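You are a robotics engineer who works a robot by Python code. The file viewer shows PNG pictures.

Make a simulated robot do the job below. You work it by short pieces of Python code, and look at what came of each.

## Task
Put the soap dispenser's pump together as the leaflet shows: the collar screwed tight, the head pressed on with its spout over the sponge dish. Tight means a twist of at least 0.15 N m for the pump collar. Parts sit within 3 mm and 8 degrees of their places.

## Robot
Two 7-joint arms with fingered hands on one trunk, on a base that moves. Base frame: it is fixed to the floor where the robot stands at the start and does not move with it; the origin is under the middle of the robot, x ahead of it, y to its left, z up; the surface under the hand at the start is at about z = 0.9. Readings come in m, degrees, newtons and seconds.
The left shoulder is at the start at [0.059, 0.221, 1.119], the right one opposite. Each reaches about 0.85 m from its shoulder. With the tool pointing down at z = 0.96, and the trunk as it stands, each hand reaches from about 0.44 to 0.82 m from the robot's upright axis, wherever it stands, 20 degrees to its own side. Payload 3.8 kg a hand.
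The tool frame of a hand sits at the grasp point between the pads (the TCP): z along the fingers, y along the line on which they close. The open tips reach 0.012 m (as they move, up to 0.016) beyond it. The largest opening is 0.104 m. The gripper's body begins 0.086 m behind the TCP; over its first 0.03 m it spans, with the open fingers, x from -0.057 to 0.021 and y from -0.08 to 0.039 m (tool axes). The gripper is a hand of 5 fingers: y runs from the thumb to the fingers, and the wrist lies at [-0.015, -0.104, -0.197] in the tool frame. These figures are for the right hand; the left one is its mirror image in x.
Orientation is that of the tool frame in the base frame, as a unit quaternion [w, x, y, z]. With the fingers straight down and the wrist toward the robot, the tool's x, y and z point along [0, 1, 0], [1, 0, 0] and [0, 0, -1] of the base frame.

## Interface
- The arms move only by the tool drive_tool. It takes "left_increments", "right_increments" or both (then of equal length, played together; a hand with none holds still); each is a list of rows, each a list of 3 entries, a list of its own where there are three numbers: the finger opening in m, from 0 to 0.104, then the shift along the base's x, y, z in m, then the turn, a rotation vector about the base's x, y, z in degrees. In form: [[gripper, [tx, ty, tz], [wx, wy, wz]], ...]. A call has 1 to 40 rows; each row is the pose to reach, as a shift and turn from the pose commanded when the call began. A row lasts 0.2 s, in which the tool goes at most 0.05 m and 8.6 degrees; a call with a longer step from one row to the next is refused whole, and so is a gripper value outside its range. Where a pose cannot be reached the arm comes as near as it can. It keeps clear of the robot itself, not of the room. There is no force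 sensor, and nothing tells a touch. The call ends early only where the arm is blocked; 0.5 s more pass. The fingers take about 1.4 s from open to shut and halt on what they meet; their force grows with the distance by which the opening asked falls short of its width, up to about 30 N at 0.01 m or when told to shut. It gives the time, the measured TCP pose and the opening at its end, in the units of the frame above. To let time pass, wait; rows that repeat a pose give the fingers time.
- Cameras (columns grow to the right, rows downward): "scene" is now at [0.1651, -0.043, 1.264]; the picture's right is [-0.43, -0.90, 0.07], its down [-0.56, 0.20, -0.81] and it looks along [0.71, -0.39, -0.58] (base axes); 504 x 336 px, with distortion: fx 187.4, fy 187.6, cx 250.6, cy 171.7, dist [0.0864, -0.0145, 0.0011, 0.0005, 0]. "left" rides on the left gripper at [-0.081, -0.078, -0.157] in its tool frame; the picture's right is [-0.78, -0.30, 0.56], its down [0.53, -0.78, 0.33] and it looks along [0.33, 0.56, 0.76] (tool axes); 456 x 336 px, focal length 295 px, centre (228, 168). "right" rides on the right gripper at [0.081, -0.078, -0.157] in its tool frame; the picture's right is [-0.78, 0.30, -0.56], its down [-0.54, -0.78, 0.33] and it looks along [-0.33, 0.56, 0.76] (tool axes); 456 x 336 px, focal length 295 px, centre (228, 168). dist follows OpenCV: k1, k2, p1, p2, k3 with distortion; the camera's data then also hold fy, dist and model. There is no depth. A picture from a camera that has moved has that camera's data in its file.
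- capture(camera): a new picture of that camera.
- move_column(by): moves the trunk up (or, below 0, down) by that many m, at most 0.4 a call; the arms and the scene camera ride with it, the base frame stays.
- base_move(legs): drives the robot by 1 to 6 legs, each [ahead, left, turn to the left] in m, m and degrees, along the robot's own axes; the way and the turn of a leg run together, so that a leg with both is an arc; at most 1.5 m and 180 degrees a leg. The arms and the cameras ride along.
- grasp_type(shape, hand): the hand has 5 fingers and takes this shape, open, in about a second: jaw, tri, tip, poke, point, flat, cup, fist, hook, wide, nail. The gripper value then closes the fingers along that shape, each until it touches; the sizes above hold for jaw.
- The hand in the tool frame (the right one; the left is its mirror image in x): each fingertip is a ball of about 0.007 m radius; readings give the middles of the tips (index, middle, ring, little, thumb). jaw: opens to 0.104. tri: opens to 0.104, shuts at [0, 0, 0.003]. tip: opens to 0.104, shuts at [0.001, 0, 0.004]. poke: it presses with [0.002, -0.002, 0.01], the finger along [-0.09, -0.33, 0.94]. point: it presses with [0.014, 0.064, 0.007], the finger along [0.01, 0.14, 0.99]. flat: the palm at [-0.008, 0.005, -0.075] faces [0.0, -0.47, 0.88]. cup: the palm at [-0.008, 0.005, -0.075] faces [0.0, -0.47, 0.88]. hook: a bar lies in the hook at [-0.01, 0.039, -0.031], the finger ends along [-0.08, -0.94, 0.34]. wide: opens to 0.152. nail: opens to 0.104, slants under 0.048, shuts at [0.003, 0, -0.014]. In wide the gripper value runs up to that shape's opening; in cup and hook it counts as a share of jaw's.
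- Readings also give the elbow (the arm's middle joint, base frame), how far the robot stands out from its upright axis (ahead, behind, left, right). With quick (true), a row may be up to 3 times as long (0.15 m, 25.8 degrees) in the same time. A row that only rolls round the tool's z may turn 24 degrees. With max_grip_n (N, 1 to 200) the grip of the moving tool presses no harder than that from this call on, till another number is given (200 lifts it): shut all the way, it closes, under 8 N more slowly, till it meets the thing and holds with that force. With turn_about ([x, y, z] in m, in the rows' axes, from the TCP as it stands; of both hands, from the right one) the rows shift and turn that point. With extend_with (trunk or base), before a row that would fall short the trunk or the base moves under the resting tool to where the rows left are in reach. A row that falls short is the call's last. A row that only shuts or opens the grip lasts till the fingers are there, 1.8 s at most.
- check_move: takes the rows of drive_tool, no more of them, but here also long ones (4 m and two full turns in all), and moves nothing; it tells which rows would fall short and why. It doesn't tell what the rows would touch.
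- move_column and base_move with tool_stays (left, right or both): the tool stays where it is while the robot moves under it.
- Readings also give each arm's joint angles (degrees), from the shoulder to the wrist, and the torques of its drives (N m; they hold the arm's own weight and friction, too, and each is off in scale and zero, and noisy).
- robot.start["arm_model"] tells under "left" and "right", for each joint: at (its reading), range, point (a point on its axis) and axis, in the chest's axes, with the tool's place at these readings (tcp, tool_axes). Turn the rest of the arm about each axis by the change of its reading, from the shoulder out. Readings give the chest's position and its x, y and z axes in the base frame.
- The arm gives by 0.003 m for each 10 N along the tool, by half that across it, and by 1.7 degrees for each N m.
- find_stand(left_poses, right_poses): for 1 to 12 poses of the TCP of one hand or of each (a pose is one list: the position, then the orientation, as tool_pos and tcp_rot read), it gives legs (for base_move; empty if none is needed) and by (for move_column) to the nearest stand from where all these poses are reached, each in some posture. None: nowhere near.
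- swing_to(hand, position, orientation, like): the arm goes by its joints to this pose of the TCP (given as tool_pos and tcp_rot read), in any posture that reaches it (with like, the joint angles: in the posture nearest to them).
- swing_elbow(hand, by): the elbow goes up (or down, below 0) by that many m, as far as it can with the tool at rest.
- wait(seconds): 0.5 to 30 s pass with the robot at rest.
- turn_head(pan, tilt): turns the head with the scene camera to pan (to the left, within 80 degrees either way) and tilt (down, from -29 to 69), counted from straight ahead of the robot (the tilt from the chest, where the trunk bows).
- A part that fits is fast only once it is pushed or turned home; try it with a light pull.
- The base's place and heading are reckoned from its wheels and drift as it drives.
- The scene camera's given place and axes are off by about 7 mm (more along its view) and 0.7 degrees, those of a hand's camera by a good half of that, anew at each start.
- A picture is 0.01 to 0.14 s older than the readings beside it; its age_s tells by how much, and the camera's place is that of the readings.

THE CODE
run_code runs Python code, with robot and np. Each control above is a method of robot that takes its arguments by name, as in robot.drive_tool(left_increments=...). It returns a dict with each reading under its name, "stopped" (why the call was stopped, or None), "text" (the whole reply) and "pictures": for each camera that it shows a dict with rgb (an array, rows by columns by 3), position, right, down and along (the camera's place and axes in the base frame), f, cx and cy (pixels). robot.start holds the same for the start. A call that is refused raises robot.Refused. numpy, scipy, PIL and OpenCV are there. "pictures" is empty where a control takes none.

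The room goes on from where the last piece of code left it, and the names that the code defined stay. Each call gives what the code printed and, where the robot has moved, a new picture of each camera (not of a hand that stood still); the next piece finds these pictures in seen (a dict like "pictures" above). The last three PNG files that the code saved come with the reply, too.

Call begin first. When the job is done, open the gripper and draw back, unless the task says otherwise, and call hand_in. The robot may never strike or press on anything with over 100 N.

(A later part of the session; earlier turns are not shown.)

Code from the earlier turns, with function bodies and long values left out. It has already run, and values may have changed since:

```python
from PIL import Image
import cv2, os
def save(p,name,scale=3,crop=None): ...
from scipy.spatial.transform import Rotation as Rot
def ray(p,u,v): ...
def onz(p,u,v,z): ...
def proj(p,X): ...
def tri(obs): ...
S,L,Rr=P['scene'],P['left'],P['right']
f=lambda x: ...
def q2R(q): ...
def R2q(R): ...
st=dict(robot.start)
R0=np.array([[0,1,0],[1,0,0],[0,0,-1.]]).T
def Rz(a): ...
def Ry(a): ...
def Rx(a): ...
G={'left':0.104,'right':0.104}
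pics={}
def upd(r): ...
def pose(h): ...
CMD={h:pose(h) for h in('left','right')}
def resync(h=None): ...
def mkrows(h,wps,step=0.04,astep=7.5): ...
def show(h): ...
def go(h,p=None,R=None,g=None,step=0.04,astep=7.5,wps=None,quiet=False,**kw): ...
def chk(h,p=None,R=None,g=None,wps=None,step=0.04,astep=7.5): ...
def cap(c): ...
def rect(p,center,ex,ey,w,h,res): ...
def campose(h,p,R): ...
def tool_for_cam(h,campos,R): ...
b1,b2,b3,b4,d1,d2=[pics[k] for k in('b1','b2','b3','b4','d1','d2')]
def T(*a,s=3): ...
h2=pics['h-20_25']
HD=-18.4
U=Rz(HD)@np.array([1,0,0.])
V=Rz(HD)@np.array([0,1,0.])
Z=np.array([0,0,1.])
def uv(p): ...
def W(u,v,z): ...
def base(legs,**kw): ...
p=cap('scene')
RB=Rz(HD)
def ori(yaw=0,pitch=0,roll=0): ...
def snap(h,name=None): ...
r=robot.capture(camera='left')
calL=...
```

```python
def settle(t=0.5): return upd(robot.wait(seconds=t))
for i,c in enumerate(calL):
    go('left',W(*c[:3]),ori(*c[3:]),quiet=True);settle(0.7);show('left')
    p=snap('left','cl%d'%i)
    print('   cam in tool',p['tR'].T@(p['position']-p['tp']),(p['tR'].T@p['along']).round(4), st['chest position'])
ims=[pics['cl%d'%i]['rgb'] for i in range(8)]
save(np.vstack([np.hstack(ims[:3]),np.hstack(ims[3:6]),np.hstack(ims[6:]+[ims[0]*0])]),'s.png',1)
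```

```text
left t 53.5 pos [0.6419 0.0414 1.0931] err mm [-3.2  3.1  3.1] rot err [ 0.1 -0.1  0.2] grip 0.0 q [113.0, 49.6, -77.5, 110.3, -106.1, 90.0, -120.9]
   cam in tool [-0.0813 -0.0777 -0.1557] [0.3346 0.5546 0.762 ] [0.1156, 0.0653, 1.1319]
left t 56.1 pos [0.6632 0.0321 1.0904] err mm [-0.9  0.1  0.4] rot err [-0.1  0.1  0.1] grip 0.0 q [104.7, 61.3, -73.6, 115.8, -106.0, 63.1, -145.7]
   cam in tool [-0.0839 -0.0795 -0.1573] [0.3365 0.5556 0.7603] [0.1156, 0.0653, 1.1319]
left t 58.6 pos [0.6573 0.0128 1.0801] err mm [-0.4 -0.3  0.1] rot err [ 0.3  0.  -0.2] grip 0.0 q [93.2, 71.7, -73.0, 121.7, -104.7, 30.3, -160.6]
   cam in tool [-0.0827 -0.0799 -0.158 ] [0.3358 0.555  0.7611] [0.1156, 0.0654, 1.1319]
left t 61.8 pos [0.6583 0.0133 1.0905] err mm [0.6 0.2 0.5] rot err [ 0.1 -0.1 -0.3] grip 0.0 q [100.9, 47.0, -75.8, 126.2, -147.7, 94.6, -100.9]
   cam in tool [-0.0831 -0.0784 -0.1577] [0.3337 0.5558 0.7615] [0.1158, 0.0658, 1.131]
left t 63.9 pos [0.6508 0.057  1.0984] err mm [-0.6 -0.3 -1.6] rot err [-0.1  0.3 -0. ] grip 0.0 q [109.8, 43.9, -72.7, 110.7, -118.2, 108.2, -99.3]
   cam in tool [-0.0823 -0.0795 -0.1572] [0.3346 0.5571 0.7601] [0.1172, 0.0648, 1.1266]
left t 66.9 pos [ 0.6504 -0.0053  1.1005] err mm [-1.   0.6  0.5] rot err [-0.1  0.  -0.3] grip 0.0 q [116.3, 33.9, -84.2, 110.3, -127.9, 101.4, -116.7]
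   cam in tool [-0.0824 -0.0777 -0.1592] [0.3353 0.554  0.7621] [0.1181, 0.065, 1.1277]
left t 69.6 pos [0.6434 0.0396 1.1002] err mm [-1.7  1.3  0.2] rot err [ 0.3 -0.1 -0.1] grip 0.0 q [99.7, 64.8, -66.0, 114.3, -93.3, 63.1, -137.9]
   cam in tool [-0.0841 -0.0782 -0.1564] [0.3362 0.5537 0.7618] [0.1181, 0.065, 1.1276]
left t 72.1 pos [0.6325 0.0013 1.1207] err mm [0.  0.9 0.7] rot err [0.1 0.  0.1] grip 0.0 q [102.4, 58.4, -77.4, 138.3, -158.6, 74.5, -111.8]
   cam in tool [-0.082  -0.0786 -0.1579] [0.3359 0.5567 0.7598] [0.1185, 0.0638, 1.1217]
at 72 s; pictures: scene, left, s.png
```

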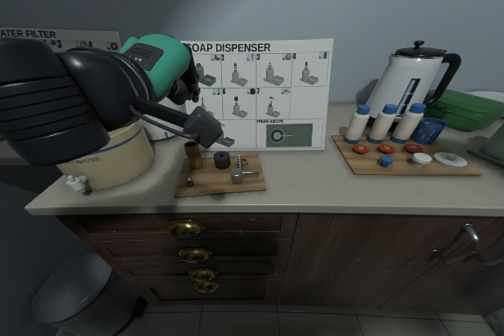

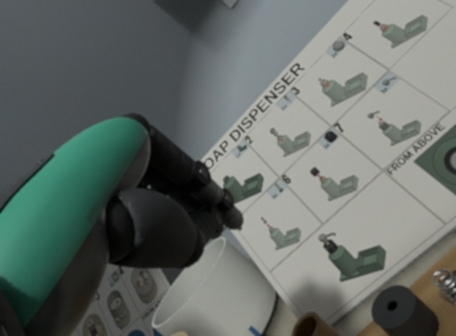

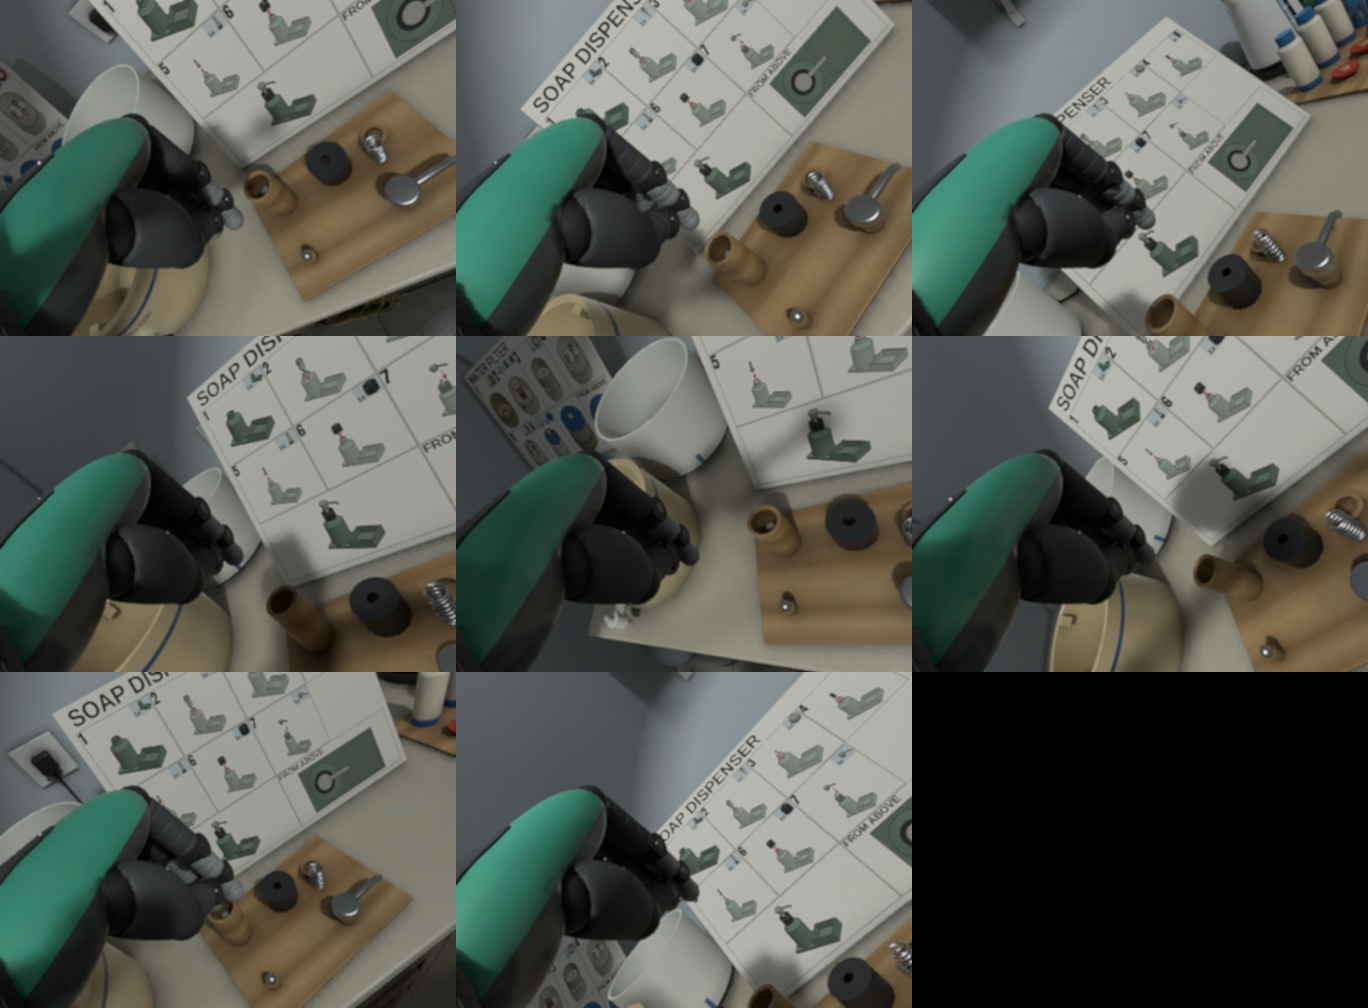

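```python
for i in range(8):
    p=pics['cl%d'%i];print(p['cR'].T@(p['position']-p['cp']),(p['cR'].T@p['along']).round(4),(p['cR'].T@p['right']).round(4))
go('left',W(0.50,0.45,1.16),ori(0,10,0))
calR=[(0.60,0.02,1.09,0,0,0),(0.62,0.06,1.09,25,15,0),(0.62,0.08,1.08,45,35,0),(0.62,0.0,1.09,-10,30,0),(0.60,-0.04,1.10,-20,5,0),(0.62,0.04,1.10,0,15,-20),(0.60,0.04,1.10,15,10,20),(0.60,0.04,1.12,25,45,-15)]
for c in calR: print(c,chk('right',W(*c[:3]),ori(*c[3:])))
```

```text
[-0.0799 -0.0816 -0.1586] [0.3375 0.5545 0.7608] [-0.7757 -0.2941  0.5584]
[-0.0844 -0.0799 -0.158 ] [0.337  0.5547 0.7608] [-0.7766 -0.2932  0.5576]
[-0.0829 -0.0794 -0.1584] [0.3337 0.5528 0.7636] [-0.774  -0.3017  0.5566]
[-0.0823 -0.0784 -0.1578] [0.3303 0.5586 0.7609] [-0.7753 -0.2992  0.5561]
[-0.0822 -0.0794 -0.1562] [0.3329 0.5533 0.7636] [-0.7771 -0.2979  0.5545]
[-0.081  -0.0792 -0.1599] [0.3307 0.5565 0.7622] [-0.7767 -0.2983  0.5548]
[-0.0846 -0.0801 -0.1567] [0.3381 0.5532 0.7614] [-0.7729 -0.2984  0.5601]
[-0.0813 -0.0783 -0.1586] [0.337  0.5555 0.7602] [-0.775  -0.2947  0.559 ]
left t 76.0 pos [0.6166 0.2715 1.1602] err mm [0.1 2.3 0.2] rot err [ 0.1  0.2 -0.5] grip 0.0 q [111.3, 91.4, -57.7, 122.2, -90.9, 86.7, -149.3]
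(0.6, 0.02, 1.09, 0, 0, 0) every row is in reach
(0.62, 0.06, 1.09, 25, 15, 0) every row is in reach
(0.62, 0.08, 1.08, 45, 35, 0) every row is in reach
(0.62, 0.0, 1.09, -10, 30, 0) every row is in reach
(0.6, -0.04, 1.1, -20, 5, 0) every row is in reach
(0.62, 0.04, 1.1, 0, 15, -20) right hand would fall short: row 11 (row 11: joint 2 at its end (1 is at the shoulder); short by 0.036 m and 2.0 degrees; another posture of the arm reaches the last pose; with extend_with the robot looks for a place from which the rows are in reach)
(0.6, 0.04, 1.1, 15, 10, 20) every row is in reach
(0.6, 0.04, 1.12, 25, 45, -15) every row is in reach
at 76 s; pictures: scene, left
```

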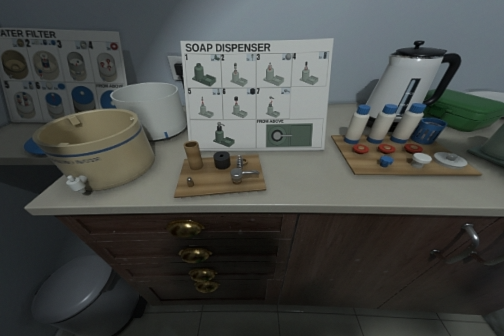

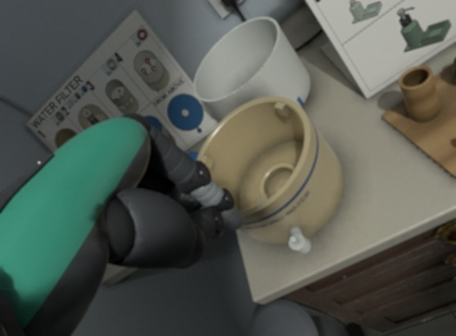

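```python
calR[5]=(0.62,0.02,1.10,0,15,-10)
go('right',W(0.56,-0.1,1.15),ori(0,0,0))
for i,c in enumerate(calR):
    t=chk('right',W(*c[:3]),ori(*c[3:]))
    if 'every' not in t: print(i,t);continue
    go('right',W(*c[:3]),ori(*c[3:]),quiet=True);settle(0.7);show('right')
    p=snap('right','cr%d'%i)
    print('   cam in tool',p['tR'].T@(p['position']-p['tp']),(p['tR'].T@p['along']).round(4), st['chest position'])
ims=[pics.get('cr%d'%i,pics['cr0'])['rgb'] for i in range(8)]
save(np.vstack([np.hstack(ims[:3]),np.hstack(ims[3:6]),np.hstack(ims[6:]+[ims[0]*0])]),'s.png',1)
```

```text
right t 80.0 pos [ 0.5053 -0.2747  1.1513] err mm [ 5.5 -3.   1.3] rot err [-0.1  0.1 -0.2] grip 0.0 q [-1.5, 135.9, 37.2, 110.3, 112.1, -62.5, 47.2]
right t 82.1 pos [ 0.5776 -0.1692  1.0875] err mm [ 2.   1.2 -2.5] rot err [-0.1  0.1 -0.2] grip 0.0 q [-29.3, 147.0, 60.4, 105.4, 95.8, -66.1, 68.3]
   cam in tool [ 0.0812 -0.0769 -0.1573] [-0.334   0.5559  0.7613] [0.1184, 0.0639, 1.1218]
right t 84.1 pos [ 0.6086 -0.1408  1.0905] err mm [ 1.4 -2.   0.5] rot err [-0.   0.  -0.2] grip 0.0 q [-35.6, 139.0, 64.5, 111.7, 81.3, -46.6, 55.3]
   cam in tool [ 0.0812 -0.0768 -0.1582] [-0.336  0.555  0.761] [0.1179, 0.0645, 1.1212]
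right t 86.0 pos [ 0.6127 -0.1217  1.0791] err mm [-0.9 -1.9 -0.9] rot err [-0.1 -0.  -0.1] grip 0.0 q [-47.2, 126.6, 65.4, 118.7, 56.4, -18.7, 54.5]
   cam in tool [ 0.0791 -0.0768 -0.1577] [-0.3337  0.555   0.7619] [0.1185, 0.0648, 1.1225]
right t 88.7 pos [ 0.5901 -0.1956  1.09  ] err mm [1.8 0.1 0. ] rot err [-0.   0.2  0.2] grip 0.0 q [-43.4, 139.4, 71.0, 123.8, 48.3, -82.8, 97.2]
   cam in tool [ 0.08   -0.0765 -0.1547] [-0.3346  0.5569  0.7601] [0.1186, 0.0631, 1.1226]
right t 90.7 pos [ 0.5573 -0.2287  1.1004] err mm [ 0.6 -1.4  0.4] rot err [0.1 0.2 0. ] grip 0.0 q [-42.7, 137.4, 77.5, 110.1, 78.1, -89.5, 84.2]
   cam in tool [ 0.0822 -0.0774 -0.1562] [-0.3352  0.5558  0.7608] [0.1176, 0.0649, 1.1239]
right t 92.7 pos [ 0.5951 -0.1783  1.099 ] err mm [ 0.5 -1.6 -1. ] rot err [-0.   0.   0.1] grip 0.0 q [-43.2, 145.4, 76.1, 110.7, 67.7, -81.7, 74.9]
   cam in tool [ 0.0798 -0.0751 -0.1568] [-0.3336  0.5561  0.7613] [0.1201, 0.0641, 1.1223]
right t 94.9 pos [ 0.5839 -0.1529  1.1005] err mm [ 1.9 -1.5  0.5] rot err [-0.2  0.1 -0. ] grip 0.0 q [-47.9, 126.9, 78.4, 113.1, 89.2, -50.3, 56.9]
   cam in tool [ 0.0798 -0.0781 -0.1566] [-0.3335  0.5559  0.7613] [0.1179, 0.0642, 1.1231]
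right t 97.6 pos [ 0.582  -0.1512  1.1209] err mm [0.  0.2 0.9] rot err [0.1 0.1 0. ] grip 0.0 q [-47.2, 129.0, 72.1, 135.4, 24.1, -66.2, 85.4]
   cam in tool [ 0.0798 -0.0775 -0.156 ] [-0.3374  0.5567  0.7592] [0.1184, 0.064, 1.1243]
at 98 s; pictures: scene, right, s.png
```

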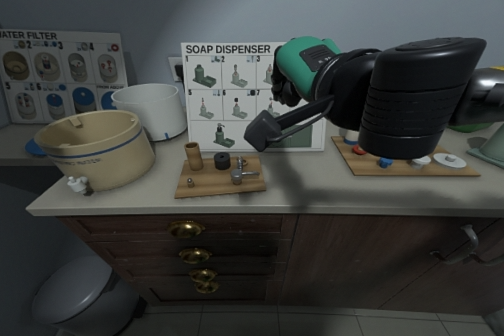

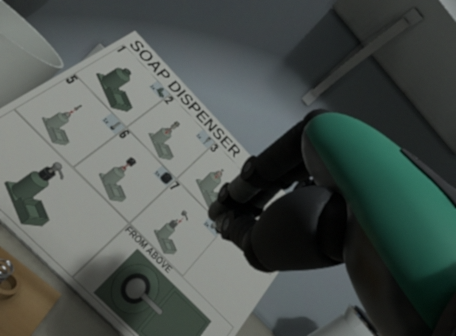

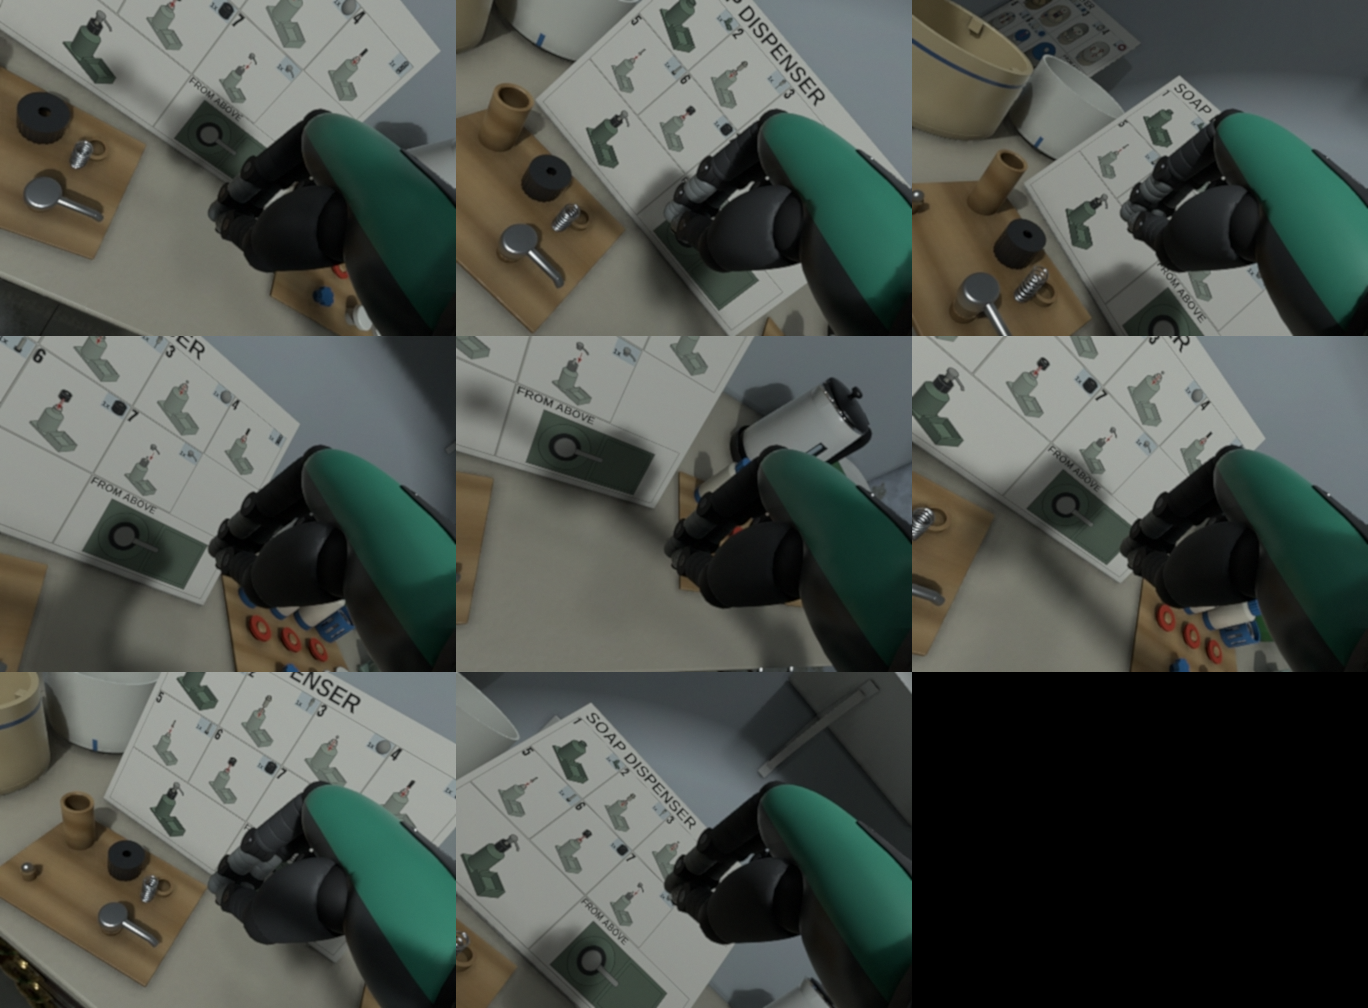

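```python
from scipy.optimize import least_squares
names=['cl%d'%i for i in range(8)]+['cr%d'%i for i in range(8)]
LC=np.array([0.805,-0.175,1.045]);res=0.0006;LW,LH=0.44,0.32
lex=np.array([-0.386,-0.923,0]);lex/=np.linalg.norm(lex);ley=-np.array([0.923*0.31,-0.386*0.31,0.95]);ley/=np.linalg.norm(ley)
# hand masks
def handmask(h):
    m=np.zeros((336,456),np.uint8)
    poly=np.array([(0,140),(120,105),(150,110),(215,170),(252,215),(245,240),(205,275),(110,275),(105,336),(0,336)])
    if h=='right': poly[:,0]=456-poly[:,0];poly[:,1]-=3
    cv2.fillPoly(m,[poly],255);return m
RI={};RM={}
for n in names:
    p=pics[n];g=cv2.cvtColor(rect(p,LC,lex,ley,LW,LH,res),cv2.COLOR_RGB2GRAY).astype(np.float32)
    q=dict(p);q['rgb']=np.dstack([255-handmask(p['cam'])]*3);m=rect(q,LC,lex,ley,LW,LH,res)[...,0]>250
    RI[n]=(cv2.GaussianBlur(g,(0,0),1.0)+5)/(cv2.GaussianBlur(g,(0,0),8)+5);RM[n]=m
def planept(x,y): return LC+(x*res-LW/2)*lex+(y*res-LH/2)*ley
matches=[]
hw=20;sr=22
for i,a in enumerate(names):
    mk=cv2.erode(RM[a].astype(np.uint8),np.ones((2*hw+1,2*hw+1),np.uint8),borderValue=0)
    mk[:70]=0;mk[-50:]=0;mk[:,:50]=0;mk[:,-50:]=0
    pts=cv2.goodFeaturesToTrack(RI[a],60,0.05,20,mask=mk,blockSize=9)
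    if pts is None: continue
    for b in names[i+1:]:
        mm=[]
        for x,y in pts[:,0].astype(int):
            t=RI[a][y-hw:y+hw+1,x-hw:x+hw+1];s=RI[b][y-hw-sr:y+hw+sr+1,x-hw-sr:x+hw+sr+1]
            if s.shape!=(2*(hw+sr)+1,)*2: continue
            c=cv2.matchTemplate(s,t,cv2.TM_CCOEFF_NORMED);_,mx,_,(px,py)=cv2.minMaxLoc(c)
            if mx<0.88 or not(0<px<2*sr and 0<py<2*sr): continue
            X,Y=x+px-sr,y+py-sr
            if not RM[b][Y-hw:Y+hw+1,X-hw:X+hw+1].all(): continue
            dx=0.5*(c[py,px-1]-c[py,px+1])/(c[py,px-1]-2*mx+c[py,px+1]);dy=0.5*(c[py-1,px]-c[py+1,px])/(c[py-1,px]-2*mx+c[py+1,px])
            mm.append((a,b,proj(pics[a],planept(x,y)),proj(pics[b],planept(X+dx,Y+dy))))
        matches+=mm
print(len(matches))
ia=np.array([names.index(m[0]) for m in matches]);ib=np.array([names.index(m[1]) for m in matches]);ua=np.array([m[2] for m in matches]);ub=np.array([m[3] for m in matches])
Pos=np.array([pics[n]['position'] for n in names]);Ax=np.array([Rot.from_matrix(np.stack([pics[n]['right'],pics[n]['down'],pics[n]['along']],1)).as_matrix() for n in names])
ln=np.cross(lex,ley)
def model(x,per=False):
    pos=[];ax=[]
    for k in range(16):
        c=x[:6] if k<8 else x[6:12]
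        if per: c=c+x[15+6*k:21+6*k]
        pos.append(Pos[k]+Ax[k]@c[:3]);ax.append(Ax[k]@Rot.from_rotvec(c[3:]).as_matrix())
    pos=np.array(pos);ax=np.array(ax);n=ln+x[12]*lex+x[13]*ley;c0=LC+x[14]*ln
    def bp(i,u):
        d=np.einsum('nij,nj->ni',ax[i],np.c_[(u[:,0]-227.5)/295.1,(u[:,1]-167.5)/295.1,np.ones(len(u))])
        t=((c0-pos[i])@n)/(d@n);return pos[i]+d*t[:,None]
    e=bp(ia,ua)-bp(ib,ub);r=np.r_[e@lex,e@ley]*1000
    if per: r=np.r_[r/0.2,(x[15:].reshape(16,6)/np.array([.0005]*3+[.0015]*3)).ravel()]
    return r
x=np.zeros(15);print('rms before',model(x).std())
s=least_squares(model,x,loss='soft_l1',f_scale=0.5,x_scale=0.001);print('rms',s.fun.std(),np.median(abs(s.fun)));print(s.x[:3]*1000,np.degrees(s.x[3:6]),s.x[6:9]*1000,np.degrees(s.x[9:12]),s.x[12:])
s2=least_squares(lambda x:model(x,True),np.r_[s.x,np.zeros(96)],loss='soft_l1',f_scale=2,x_scale=0.001);print('rms',s2.fun[:-96].std()*0.2);print(s2.x[:3]*1000,np.degrees(s2.x[3:6]),s2.x[6:9]*1000,np.degrees(s2.x[9:12]),s2.x[12:15])
print((s2.x[15:].reshape(16,6)*np.array([1000]*3+[57.3]*3)).round(2))
```

```text
2657
rms before 4.074497563050897
rms 0.8453293562077824 0.5344256044654897
[ 2.1466  0.1543 -3.9508] [ 0.3885 -0.0206 -0.2242] [1.928  2.3715 0.0341] [ 0.5675 -0.3223  0.0455] [-0.0451  0.2026  0.0085]
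rms 0.1644101071260863
[15.4912  4.8065 22.2203] [ 0.1074  0.1027 -0.1763] [-19.3189   2.5498  23.0057] [ 0.2353 -0.0335 -0.0371] [-0.054   0.2127 -0.0233]
[[  1.6   -3.85   0.38   0.05   0.06   0.04]
 [  0.34  -4.39   2.89   0.06   0.07  -0.  ]
 [ -0.97  -4.58   3.13   0.03  -0.1   -0.02]
 [ -1.96   3.37  -3.58  -0.06  -0.15  -0.02]
 [  1.36   1.85  -2.84  -0.1    0.31   0.06]
 [ -1.81   2.12  -1.85  -0.    -0.05  -0.06]
 [  0.33  -0.65   7.86   0.11  -0.02  -0.05]
 [  0.17   1.05  -0.52  -0.08  -0.01   0.05]
 [  0.22  -1.41  -0.12   0.01   0.05  -0.06]
 [  2.23  -0.45   2.78   0.03   0.09  -0.04]
 [  5.38  -1.34   4.69   0.15   0.09   0.06]
 [ -0.38   1.28 -10.44  -0.02  -0.1    0.06]
 [ -5.59   2.48  -6.8   -0.07  -0.22  -0.15]
 [ -0.61   0.49  -6.77   0.    -0.02   0.06]
 [  0.54   0.51   8.64  -0.13   0.06   0.08]
 [ -1.03  -0.72   0.19   0.04  -0.02  -0.03]]
at 98 s; pictures: none, as the robot has not moved
```

```python
def model(x,per=False):
    pos=[];ax=[]
    for k in range(16):
        c=x[:6] if k<8 else x[6:12]
        if per: c=c+x[15+6*k:21+6*k]
        pos.append(Pos[k]+Ax[k]@c[:3]);ax.append(Ax[k]@Rot.from_rotvec(c[3:]).as_matrix())
    pos=np.array(pos);ax=np.array(ax);n=ln+x[12]*lex+x[13]*ley;c0=LC+x[14]*ln
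    def tr(i,u,j):
        d=np.einsum('nij,nj->ni',ax[i],np.c_[(u[:,0]-228)/295.1,(u[:,1]-168)/295.1,np.ones(len(u))])
        t=((c0-pos[i])@n)/(d@n);X=pos[i]+d*t[:,None]
        c=np.einsum('nji,nj->ni',ax[j],X-pos[j]);return c[:,:2]/c[:,2:]*295.1+[228,168]
    r=np.r_[(tr(ia,ua,ib)-ub).ravel(),(tr(ib,ub,ia)-ua).ravel()]
    if per: r=np.r_[r/1.0,(x[15:].reshape(16,6)/np.array([.0006]*3+[.002]*3)).ravel()]
    return r
s=least_squares(model,np.zeros(15),loss='soft_l1',f_scale=0.5,x_scale=0.001);print('rms',s.fun.std(),np.median(abs(s.fun)));print(s.x[:3]*1000,np.degrees(s.x[3:6]),s.x[6:9]*1000,np.degrees(s.x[9:12]),s.x[12:])
s2=least_squares(lambda x:model(x,True),np.r_[s.x,np.zeros(96)],x_scale=0.001);print('rms',s2.fun[:-96].std());print(s2.x[:3]*1000,np.degrees(s2.x[3:6]),s2.x[6:9]*1000,np.degrees(s2.x[9:12]),s2.x[12:15])
print((s2.x[15:].reshape(16,6)*np.array([1000]*3+[57.3]*3)).round(2))
C=np.linalg.inv(s2.jac.T@s2.jac);print('sd',np.sqrt(np.diag(C))[:12]*np.array(([1000]*3+[57.3]*3)*2))
```

```text
rms 0.6897695749297144 0.4556999190264719
[ 2.5716  0.3512 -3.9516] [ 0.3358  0.0499 -0.2474] [ 2.464   2.7695 -0.2566] [ 0.4897 -0.2807  0.0655] [-0.0453  0.2031  0.0086]
rms 0.1560797009754798
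[ 3.813   0.2578 -3.4181] [ 0.0807  0.1411 -0.1377] [-0.8621  3.106  -1.3661] [0.1963 0.0538 0.052 ] [-0.0551  0.2115  0.011 ]
[[ 0.22 -0.28 -0.87  0.1   0.04  0.06]
 [-0.42  0.05  0.79 -0.04 -0.03  0.01]
 [ 0.26 -0.19  0.61 -0.   -0.03  0.01]
 [ 0.11  0.48  0.75 -0.09 -0.04  0.03]
 [-0.49 -0.04 -0.72  0.   -0.02 -0.06]
 [ 0.33  0.02 -0.23  0.02  0.04 -0.03]
 [-0.57  0.31 -0.28 -0.02 -0.08 -0.05]
 [ 0.55 -0.35 -0.05  0.03  0.11  0.02]
 [ 0.28 -0.03  0.33 -0.03  0.06 -0.06]
 [-0.37  0.08  0.45 -0.02 -0.05 -0.09]
 [-0.37 -0.29  0.39  0.16 -0.02  0.06]
 [ 0.26 -0.04 -0.89  0.01 -0.03  0.06]
 [ 0.79  0.14  0.27 -0.06  0.17  0.03]
 [-0.07  0.31 -0.81 -0.04 -0.06  0.03]
 [ 0.01  0.02  0.13 -0.03  0.02  0.01]
 [-0.54 -0.19  0.13  0.   -0.09 -0.05]]
sd [0.7929 0.7324 0.9538 0.1148 0.1079 0.1081 0.8245 0.7169 0.9222 0.1143
 0.1063 0.1094]
at 98 s; pictures: none, as the robot has not moved
```

```python
CORR={'left':s2.x[:6],'right':s2.x[6:12]}
MNT={}
def axes(p): return Rot.from_matrix(np.stack([p['right'],p['down'],p['along']],1))
for h,pre in(('left','cl'),('right','cr')):
    ps=[pics[pre+str(i)] for i in range(8)]
    o=np.mean([p['tR'].T@(p['position']-p['tp']) for p in ps],0)
    A=Rot.concatenate([Rot.from_matrix(p['tR']).inv()*axes(p) for p in ps]).mean().as_matrix()
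    MNT[h]=(o,A)
def fix(p):
    if p.get('fixed') or p['cam']=='scene': return p
    h=p['cam'];o,A=MNT[h]
    Rc=Rot.concatenate([axes(p),Rot.from_matrix(p['tR']@A)]).mean().as_matrix()
    Rt=Rc@A.T
    pc=0.5*(p['position']+p['tp']+Rt@o)
    p['tp']=pc-Rt@o;p['tR']=Rt
    c=CORR[h];p['position']=pc+Rc@c[:3];Rc=Rc@Rot.from_rotvec(c[3:]).as_matrix()
    p['right'],p['down'],p['along']=Rc.T;p['fixed']=True;return p
for n in names: fix(pics[n])
_snap=snap
def snap(h,name=None): return fix(_snap(h,name))
def view(p,name,crop=None,scale=3,pts=(),circles=(),lines=(),gain=1.0,gamma=1.0,grid=True):
    im=p['rgb'];x0,y0,x1,y1=crop or (0,0,im.shape[1],im.shape[0])
    x0,y0=max(0,int(x0)),max(0,int(y0));x1,y1=min(im.shape[1],int(x1)),min(im.shape[0],int(y1))
    im=cv2.resize(np.ascontiguousarray(im[y0:y1,x0:x1]),None,fx=scale,fy=scale,interpolation=cv2.INTER_CUBIC)
    if gain!=1 or gamma!=1: im=np.clip(255*(im/255.*gain)**gamma,0,255).astype(np.uint8)
    im=np.ascontiguousarray(im)
    def px(X):
        u=np.atleast_2d(proj(p,X));return np.round(((u-[x0,y0]+0.5)*scale-0.5)*16).astype(np.int32)
    cols=[(255,0,0),(0,255,0),(0,160,255),(255,255,0),(255,0,255),(0,255,255)]
    for i,X in enumerate(pts): cv2.circle(im,tuple(int(a) for a in px(X)[0]),40,cols[i%6],-1,cv2.LINE_AA,4)
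    for i,cc in enumerate(circles):
        c,r=np.array(cc[0]),cc[1];n=cc[2] if len(cc)>2 else Z
        if isinstance(n,str): n=c-p['position']
        n=np.array(n,float)/np.linalg.norm(n);a=np.cross(n,[1,0.01,0.02]);a/=np.linalg.norm(a);b=np.cross(n,a);t=np.linspace(0,2*np.pi,60)[:,None]
        cv2.polylines(im,[px(c+r*(np.cos(t)*a+np.sin(t)*b))],True,cols[i%6],1,cv2.LINE_AA,4)
    for i,l in enumerate(lines): cv2.polylines(im,[px(np.array(l))],False,cols[i%6],1,cv2.LINE_AA,4)
    if grid:
        stp=10 if scale>=6 else (20 if scale>=4 else 50)
        for x in range((x0//stp+1)*stp,x1,stp):
            X=int((x-x0+0.5)*scale);cv2.line(im,(X,0),(X,8),(255,255,0),1);cv2.putText(im,str(x),(X-12,20),0,0.4,(255,255,0),1)
        for y in range((y0//stp+1)*stp,y1,stp):
            Y=int((y-y0+0.5)*scale);cv2.line(im,(0,Y),(8,Y),(255,255,0),1);cv2.putText(im,str(y),(10,Y+4),0,0.4,(255,255,0),1)
    if name: Image.fromarray(im).save(name)
    return im
def around(p,X,r=40):
    u=proj(p,X);return (int(u[0]-r),int(u[1]-r),int(u[0]+r),int(u[1]+r))
def mosaic(ims,name,cols=2):
    h=max(i.shape[0] for i in ims);w=max(i.shape[1] for i in ims);rows=(len(ims)+cols-1)//cols
    M=np.zeros((h*rows,w*cols,3),np.uint8)
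    for k,i in enumerate(ims): M[(k//cols)*h:(k//cols)*h+i.shape[0],(k%cols)*w:(k%cols)*w+i.shape[1]]=i
    Image.fromarray(M).save(name)
def tips(h,p=None):
    tp,tR=(p['tp'],p['tR']) if p else pose(h)
    return [tp+tR@np.array(t) for t in st[h+'_fingertips']]
def shape(h,s):
    upd(robot.grasp_type(shape=s,hand=h));G[h]=0.152 if s=='wide' else 0.104
    print(st[h+'_shape'],st[h+'_grip_width'],st[h+'_fingertips'])
def grip(h,g,n=1,**kw):
    r=upd(robot.drive_tool(**{h+'_increments':[[g,[0,0,0],[0,0,0]]]*n},**kw));G[h]=g
    print(h,'grip',st[h+'_grip_width'],st[h+'_fingertips'],r['stopped']);return r
go('right',W(0.58,-0.08,1.09),ori(30,25,0))
go('left',W(0.60,0.22,1.10),ori(0,0,0))
shape('left','tip');grip('left',0.02);settle()
pl=snap('left');pr=snap('right');tl=tips('left',pl)
view(pl,'a.png',(100,80,340,336),4,circles=[(t,0.007,'v') for t in tl],gamma=0.7)
view(pr,'b.png',None,3,circles=[(t,0.007,'v') for t in tl],gamma=0.7)
```

```text
right t 100.9 pos [ 0.528  -0.2575  1.0888] err mm [ 2.9  1.5 -1.2] rot err [-0.2 -0.2  0.1] grip 0.0 q [-36.4, 101.5, 65.0, 127.8, 81.7, -41.0, 28.7]
left t 102.9 pos [0.6369 0.0225 1.1008] err mm [-1.9  3.1  0.8] rot err [-0.3  0.1  0.1] grip 0.0 q [111.0, 45.1, -72.3, 108.2, -107.4, 94.2, -120.4]
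tip 0.0946 [[-0.0016, 0.0544, 0.0033], [0.0074, -0.0039, -0.0455], [0.0254, -0.0089, -0.0515], [0.0355, -0.009, -0.0575], [0.0001, -0.0552, 0.003]]
left grip 0.0148 [[-0.0008, 0.0154, 0.0039], [0.0095, -0.0042, -0.0465], [0.0249, -0.0077, -0.0559], [0.0361, -0.0087, -0.0619], [-0.0005, -0.0169, 0.0033]] None
at 106 s; pictures: scene, right, left, a.png, b.png
```

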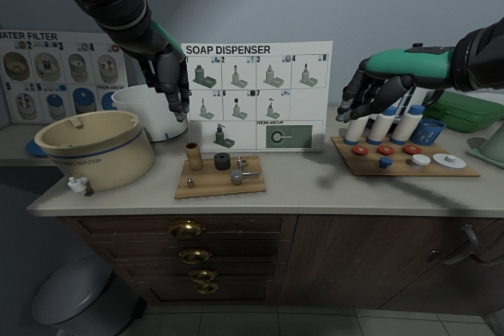

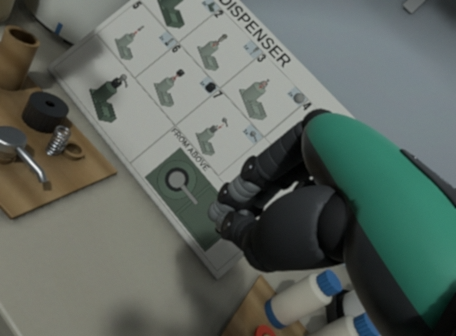

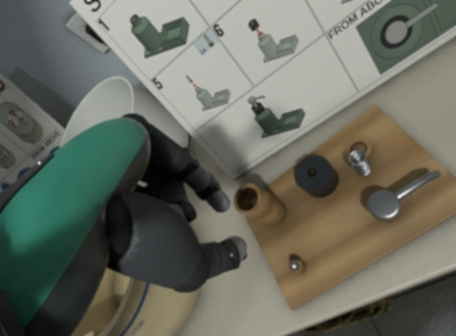

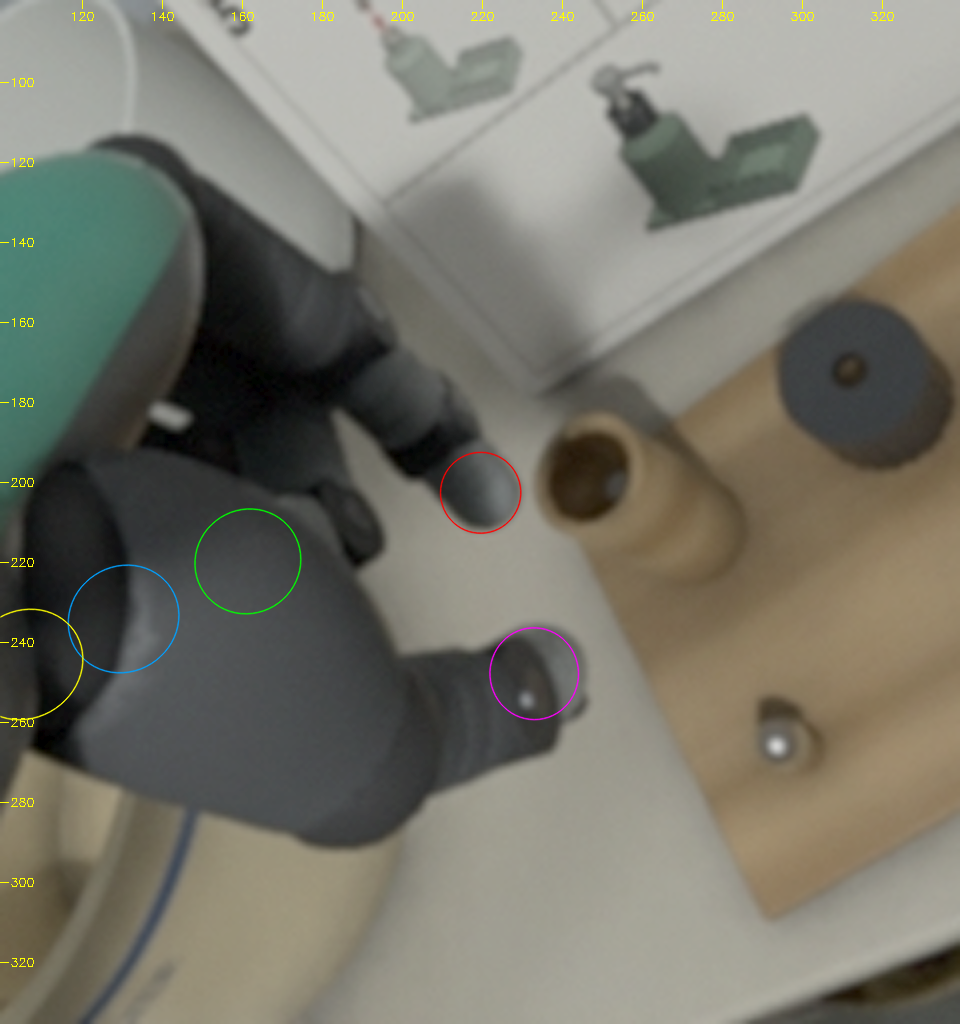

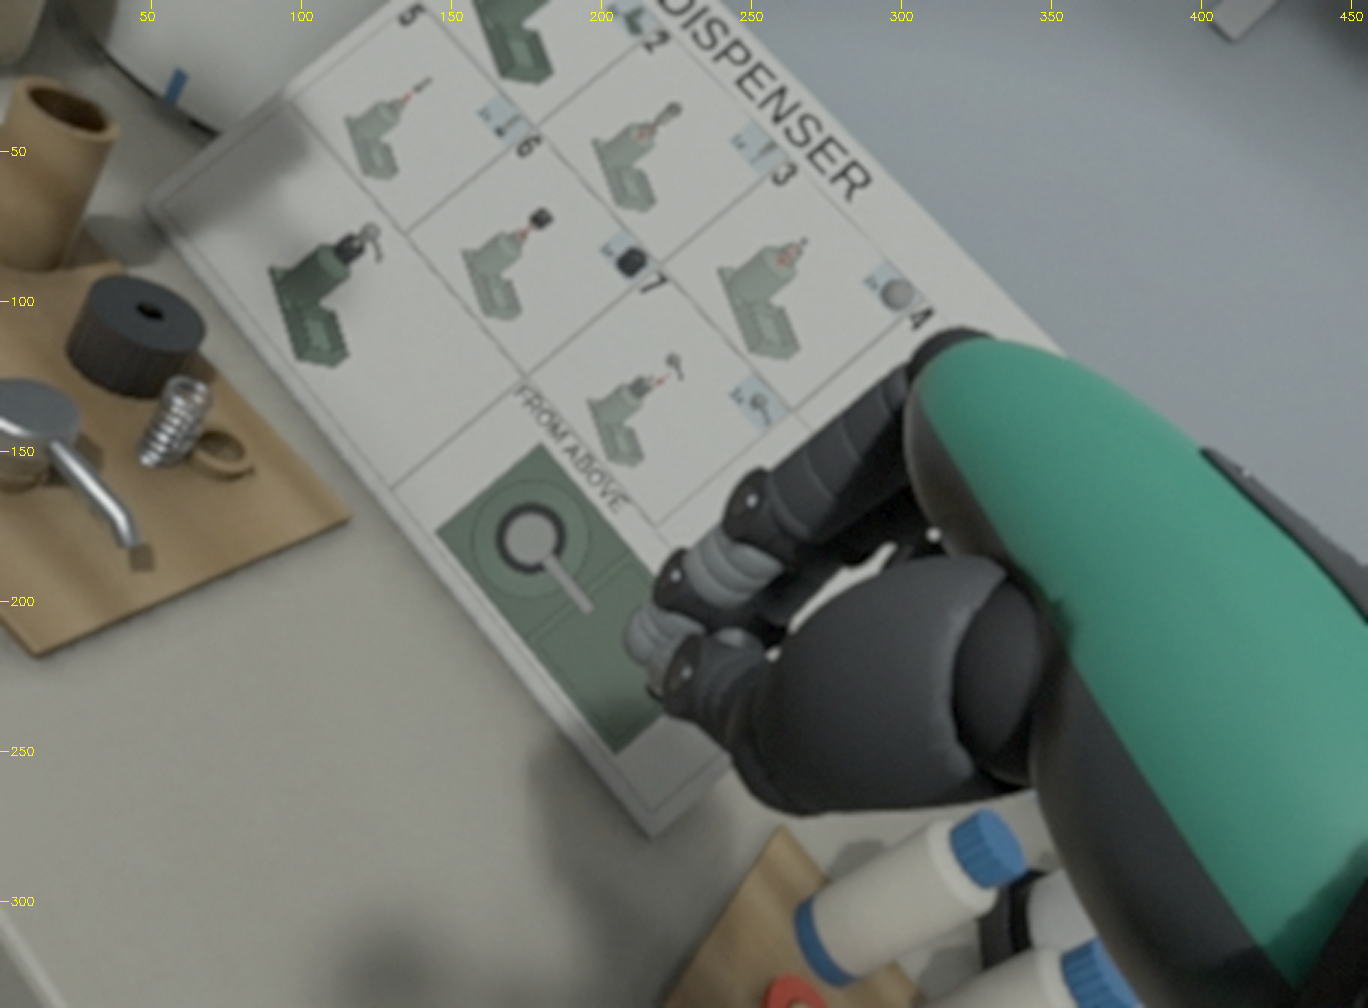

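```python
def lookpose(h,target,dist,R,pix=None):
    o,A=MNT[h];pix=pix or ((130,160) if h=='right' else (326,160))
    d=R@A@np.array([(pix[0]-228)/295,(pix[1]-168)/295,1]);d/=np.linalg.norm(d)
    c=np.array(target)-d*dist
    return c-R@o,c,d
tgt=W(0.62,0.22,1.09)
for yaw,pitch in((50,50),(60,55),(70,55),(80,50),(60,65)):
    R=ori(yaw,pitch,0);p,c,d=lookpose('right',tgt,0.29,R);print(yaw,pitch,'tcp',uv(p),'cam',uv(c),'d',uv(d),'wrist',uv(p+R@[-0.015,-0.104,-0.197]),chk('right',p,R))
```

```text
50 50 tcp [0.596  0.093  1.1129] cam [0.4255 0.0149 1.1548] d [ 0.6708  0.7072 -0.2233] wrist [ 0.4675 -0.0834  1.1599] every row is in reach
60 55 tcp [0.6176 0.0894 1.103 ] cam [ 0.4618 -0.0197  1.1299] d [ 0.5457  0.8266 -0.1377] wrist [ 0.5201 -0.1095  1.1308] every row is in reach
70 55 tcp [0.6403 0.091  1.103 ] cam [ 0.5058 -0.0436  1.1299] d [ 0.3939  0.9088 -0.1377] wrist [ 0.5788 -0.1218  1.1308] right hand would fall short: row 6, 7 (row 6: joint 1, 5 at its end (1 is at the shoulder); short by 0.016 m and 5.0 degrees; another posture of the arm reaches the last pose; with extend_with the robot looks for a place from which the rows are in reach)
80 50 tcp [0.6627 0.098  1.1129] cam [ 0.5541 -0.0549  1.1548] d [ 0.2273  0.9479 -0.2233] wrist [ 0.6396 -0.119   1.1599] right hand would fall short: row 7, 8 (row 7: joint 1, 5 at its end (1 is at the shoulder); short by 0.02 m and 6.0 degrees; another posture of the arm reaches the last pose; with extend_with the robot looks for a place from which the rows are in reach)
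60 65 tcp [0.6173 0.089  1.083 ] cam [ 0.4605 -0.0219  1.0795] d [0.5501 0.8343 0.0361] wrist [ 0.5191 -0.1112  1.072 ] every row is in reach
at 108 s; pictures: scene
```

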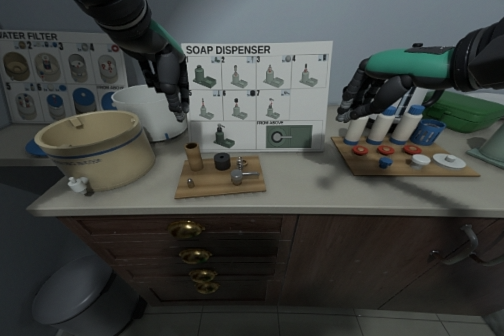

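```python
R=ori(60,55,0);p,c,d=lookpose('right',tgt,0.29,R);go('right',p,R);print(uv(st['right_elbow']))
ims=[]
def sideview(r=75,sc=3.5):
    settle();pl=snap('left');pr=snap('right');tl=tips('left',pl)
    return view(pr,None,around(pr,pl['tp']+Z*0.02,r),sc,circles=[(t,0.007,'v') for t in tl],gamma=0.6)
ims.append(sideview())
shape('left','nail');grip('left',0.02,2);ims.append(sideview())
grip('left',0.0,2);ims.append(sideview())
shape('left','point');ims.append(sideview())
shape('left','poke');ims.append(sideview())
shape('left','tri');grip('left',0.02,2);ims.append(sideview())
mosaic(ims,'a.png',3)
```

```text
right t 112.7 pos [ 0.6195 -0.109   1.1035] err mm [5.2 1.1 0.5] rot err [-0.1  0.3  0.1] grip 0.0 q [-48.1, 126.7, 55.5, 112.8, 77.6, 17.7, 26.0]
[ 0.3069 -0.3435  1.2025]
nail 0.0961 [[0.0006, 0.056, 0.0028], [0.0095, -0.0042, -0.0465], [0.0248, -0.0066, -0.055], [0.0361, -0.0087, -0.0619], [-0.0001, -0.0585, 0.0015]]
left grip 0.0197 [[-0.0029, 0.017, -0.0141], [0.0095, -0.0042, -0.0465], [0.0248, -0.0066, -0.055], [0.0361, -0.0087, -0.0619], [-0.0022, -0.0161, -0.0149]] None
left grip 0.0 [[-0.0036, 0.0026, -0.0134], [0.0094, -0.0038, -0.0492], [0.0246, -0.0069, -0.0582], [0.0368, -0.0075, -0.0632], [-0.0024, -0.0065, -0.0149]] None
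point 0.0 [[-0.0145, 0.0649, -0.0013], [0.0087, -0.0075, -0.0514], [0.0249, -0.01, -0.06], [0.038, -0.0111, -0.0621], [-0.0182, 0.0338, -0.0272]]
poke 0.0001 [[-0.0011, 0.0064, 0.0053], [0.0091, -0.0031, -0.0412], [0.0249, -0.0071, -0.0531], [0.0379, -0.0079, -0.0581], [-0.0096, -0.0005, -0.0389]]
tri 0.0964 [[-0.0078, 0.056, 0.0039], [0.0084, 0.0529, 0.0043], [0.025, -0.0073, -0.0552], [0.0357, -0.0085, -0.0607], [0.0, -0.0564, 0.0023]]
left grip 0.0186 [[-0.0084, 0.0161, 0.0043], [0.0092, 0.0167, 0.0042], [0.025, -0.0073, -0.0552], [0.0364, -0.0077, -0.0608], [-0.0001, -0.0179, 0.0032]] None
at 127 s; pictures: scene, right, a.png
```

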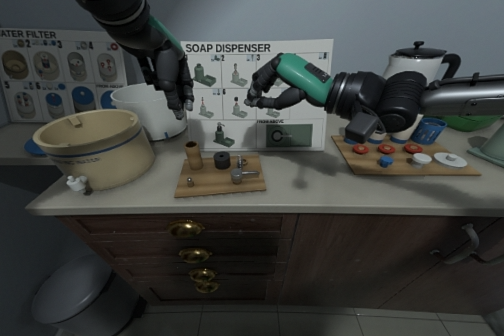

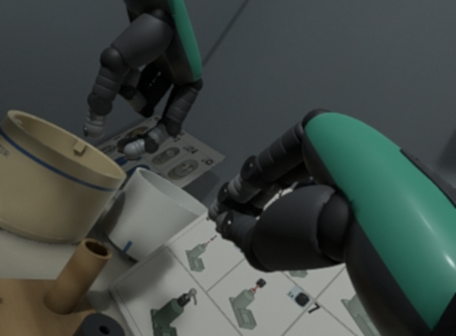

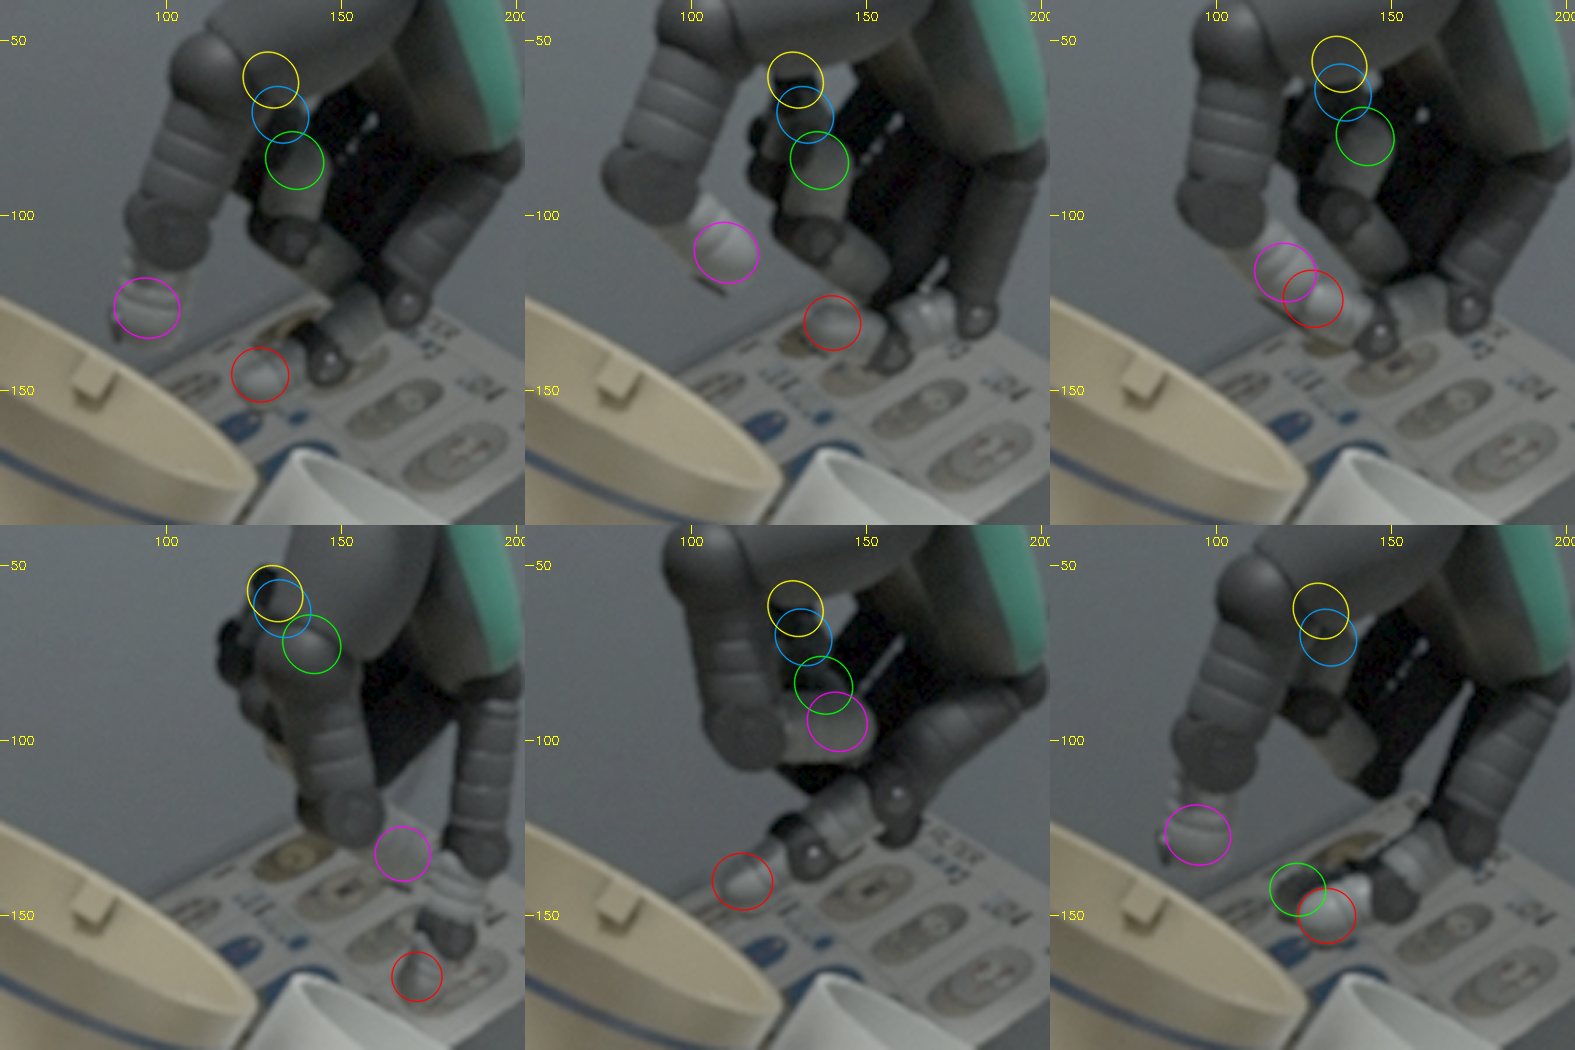

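```python
def T1(*a): return tri([(pics[n] if isinstance(n,str) else n,u,v) for n,u,v in a])
tube,e=T1(('cl0',256.5,186.5),('cl1',721-456,249),('cl4',766-456,521-336),('cl5',1211-912,572-336),('cr1',513-456,97),('cr6',77,803-672),('cr2',1011-912,163));print(tube,uv(tube),e)
ims=[view(pics[n],None,around(pics[n],tube-Z*0.015,36),7,circles=[(tube,0.0175),(tube,0.0135),(tube*[1,1,0]+Z*0.905,0.0175)],gamma=0.6) for n in('cl0','cl1','cl4','cl6','cr1','cr6')]
mosaic(ims,'a.png',3)
```

```text
[0.7164 0.0249 0.9726] [0.6719 0.2498 0.9726] [0.0029, 0.0016, 0.0021, 0.0042, 0.0028, 0.0019, 0.0011]
at 127 s; pictures: a.png
```

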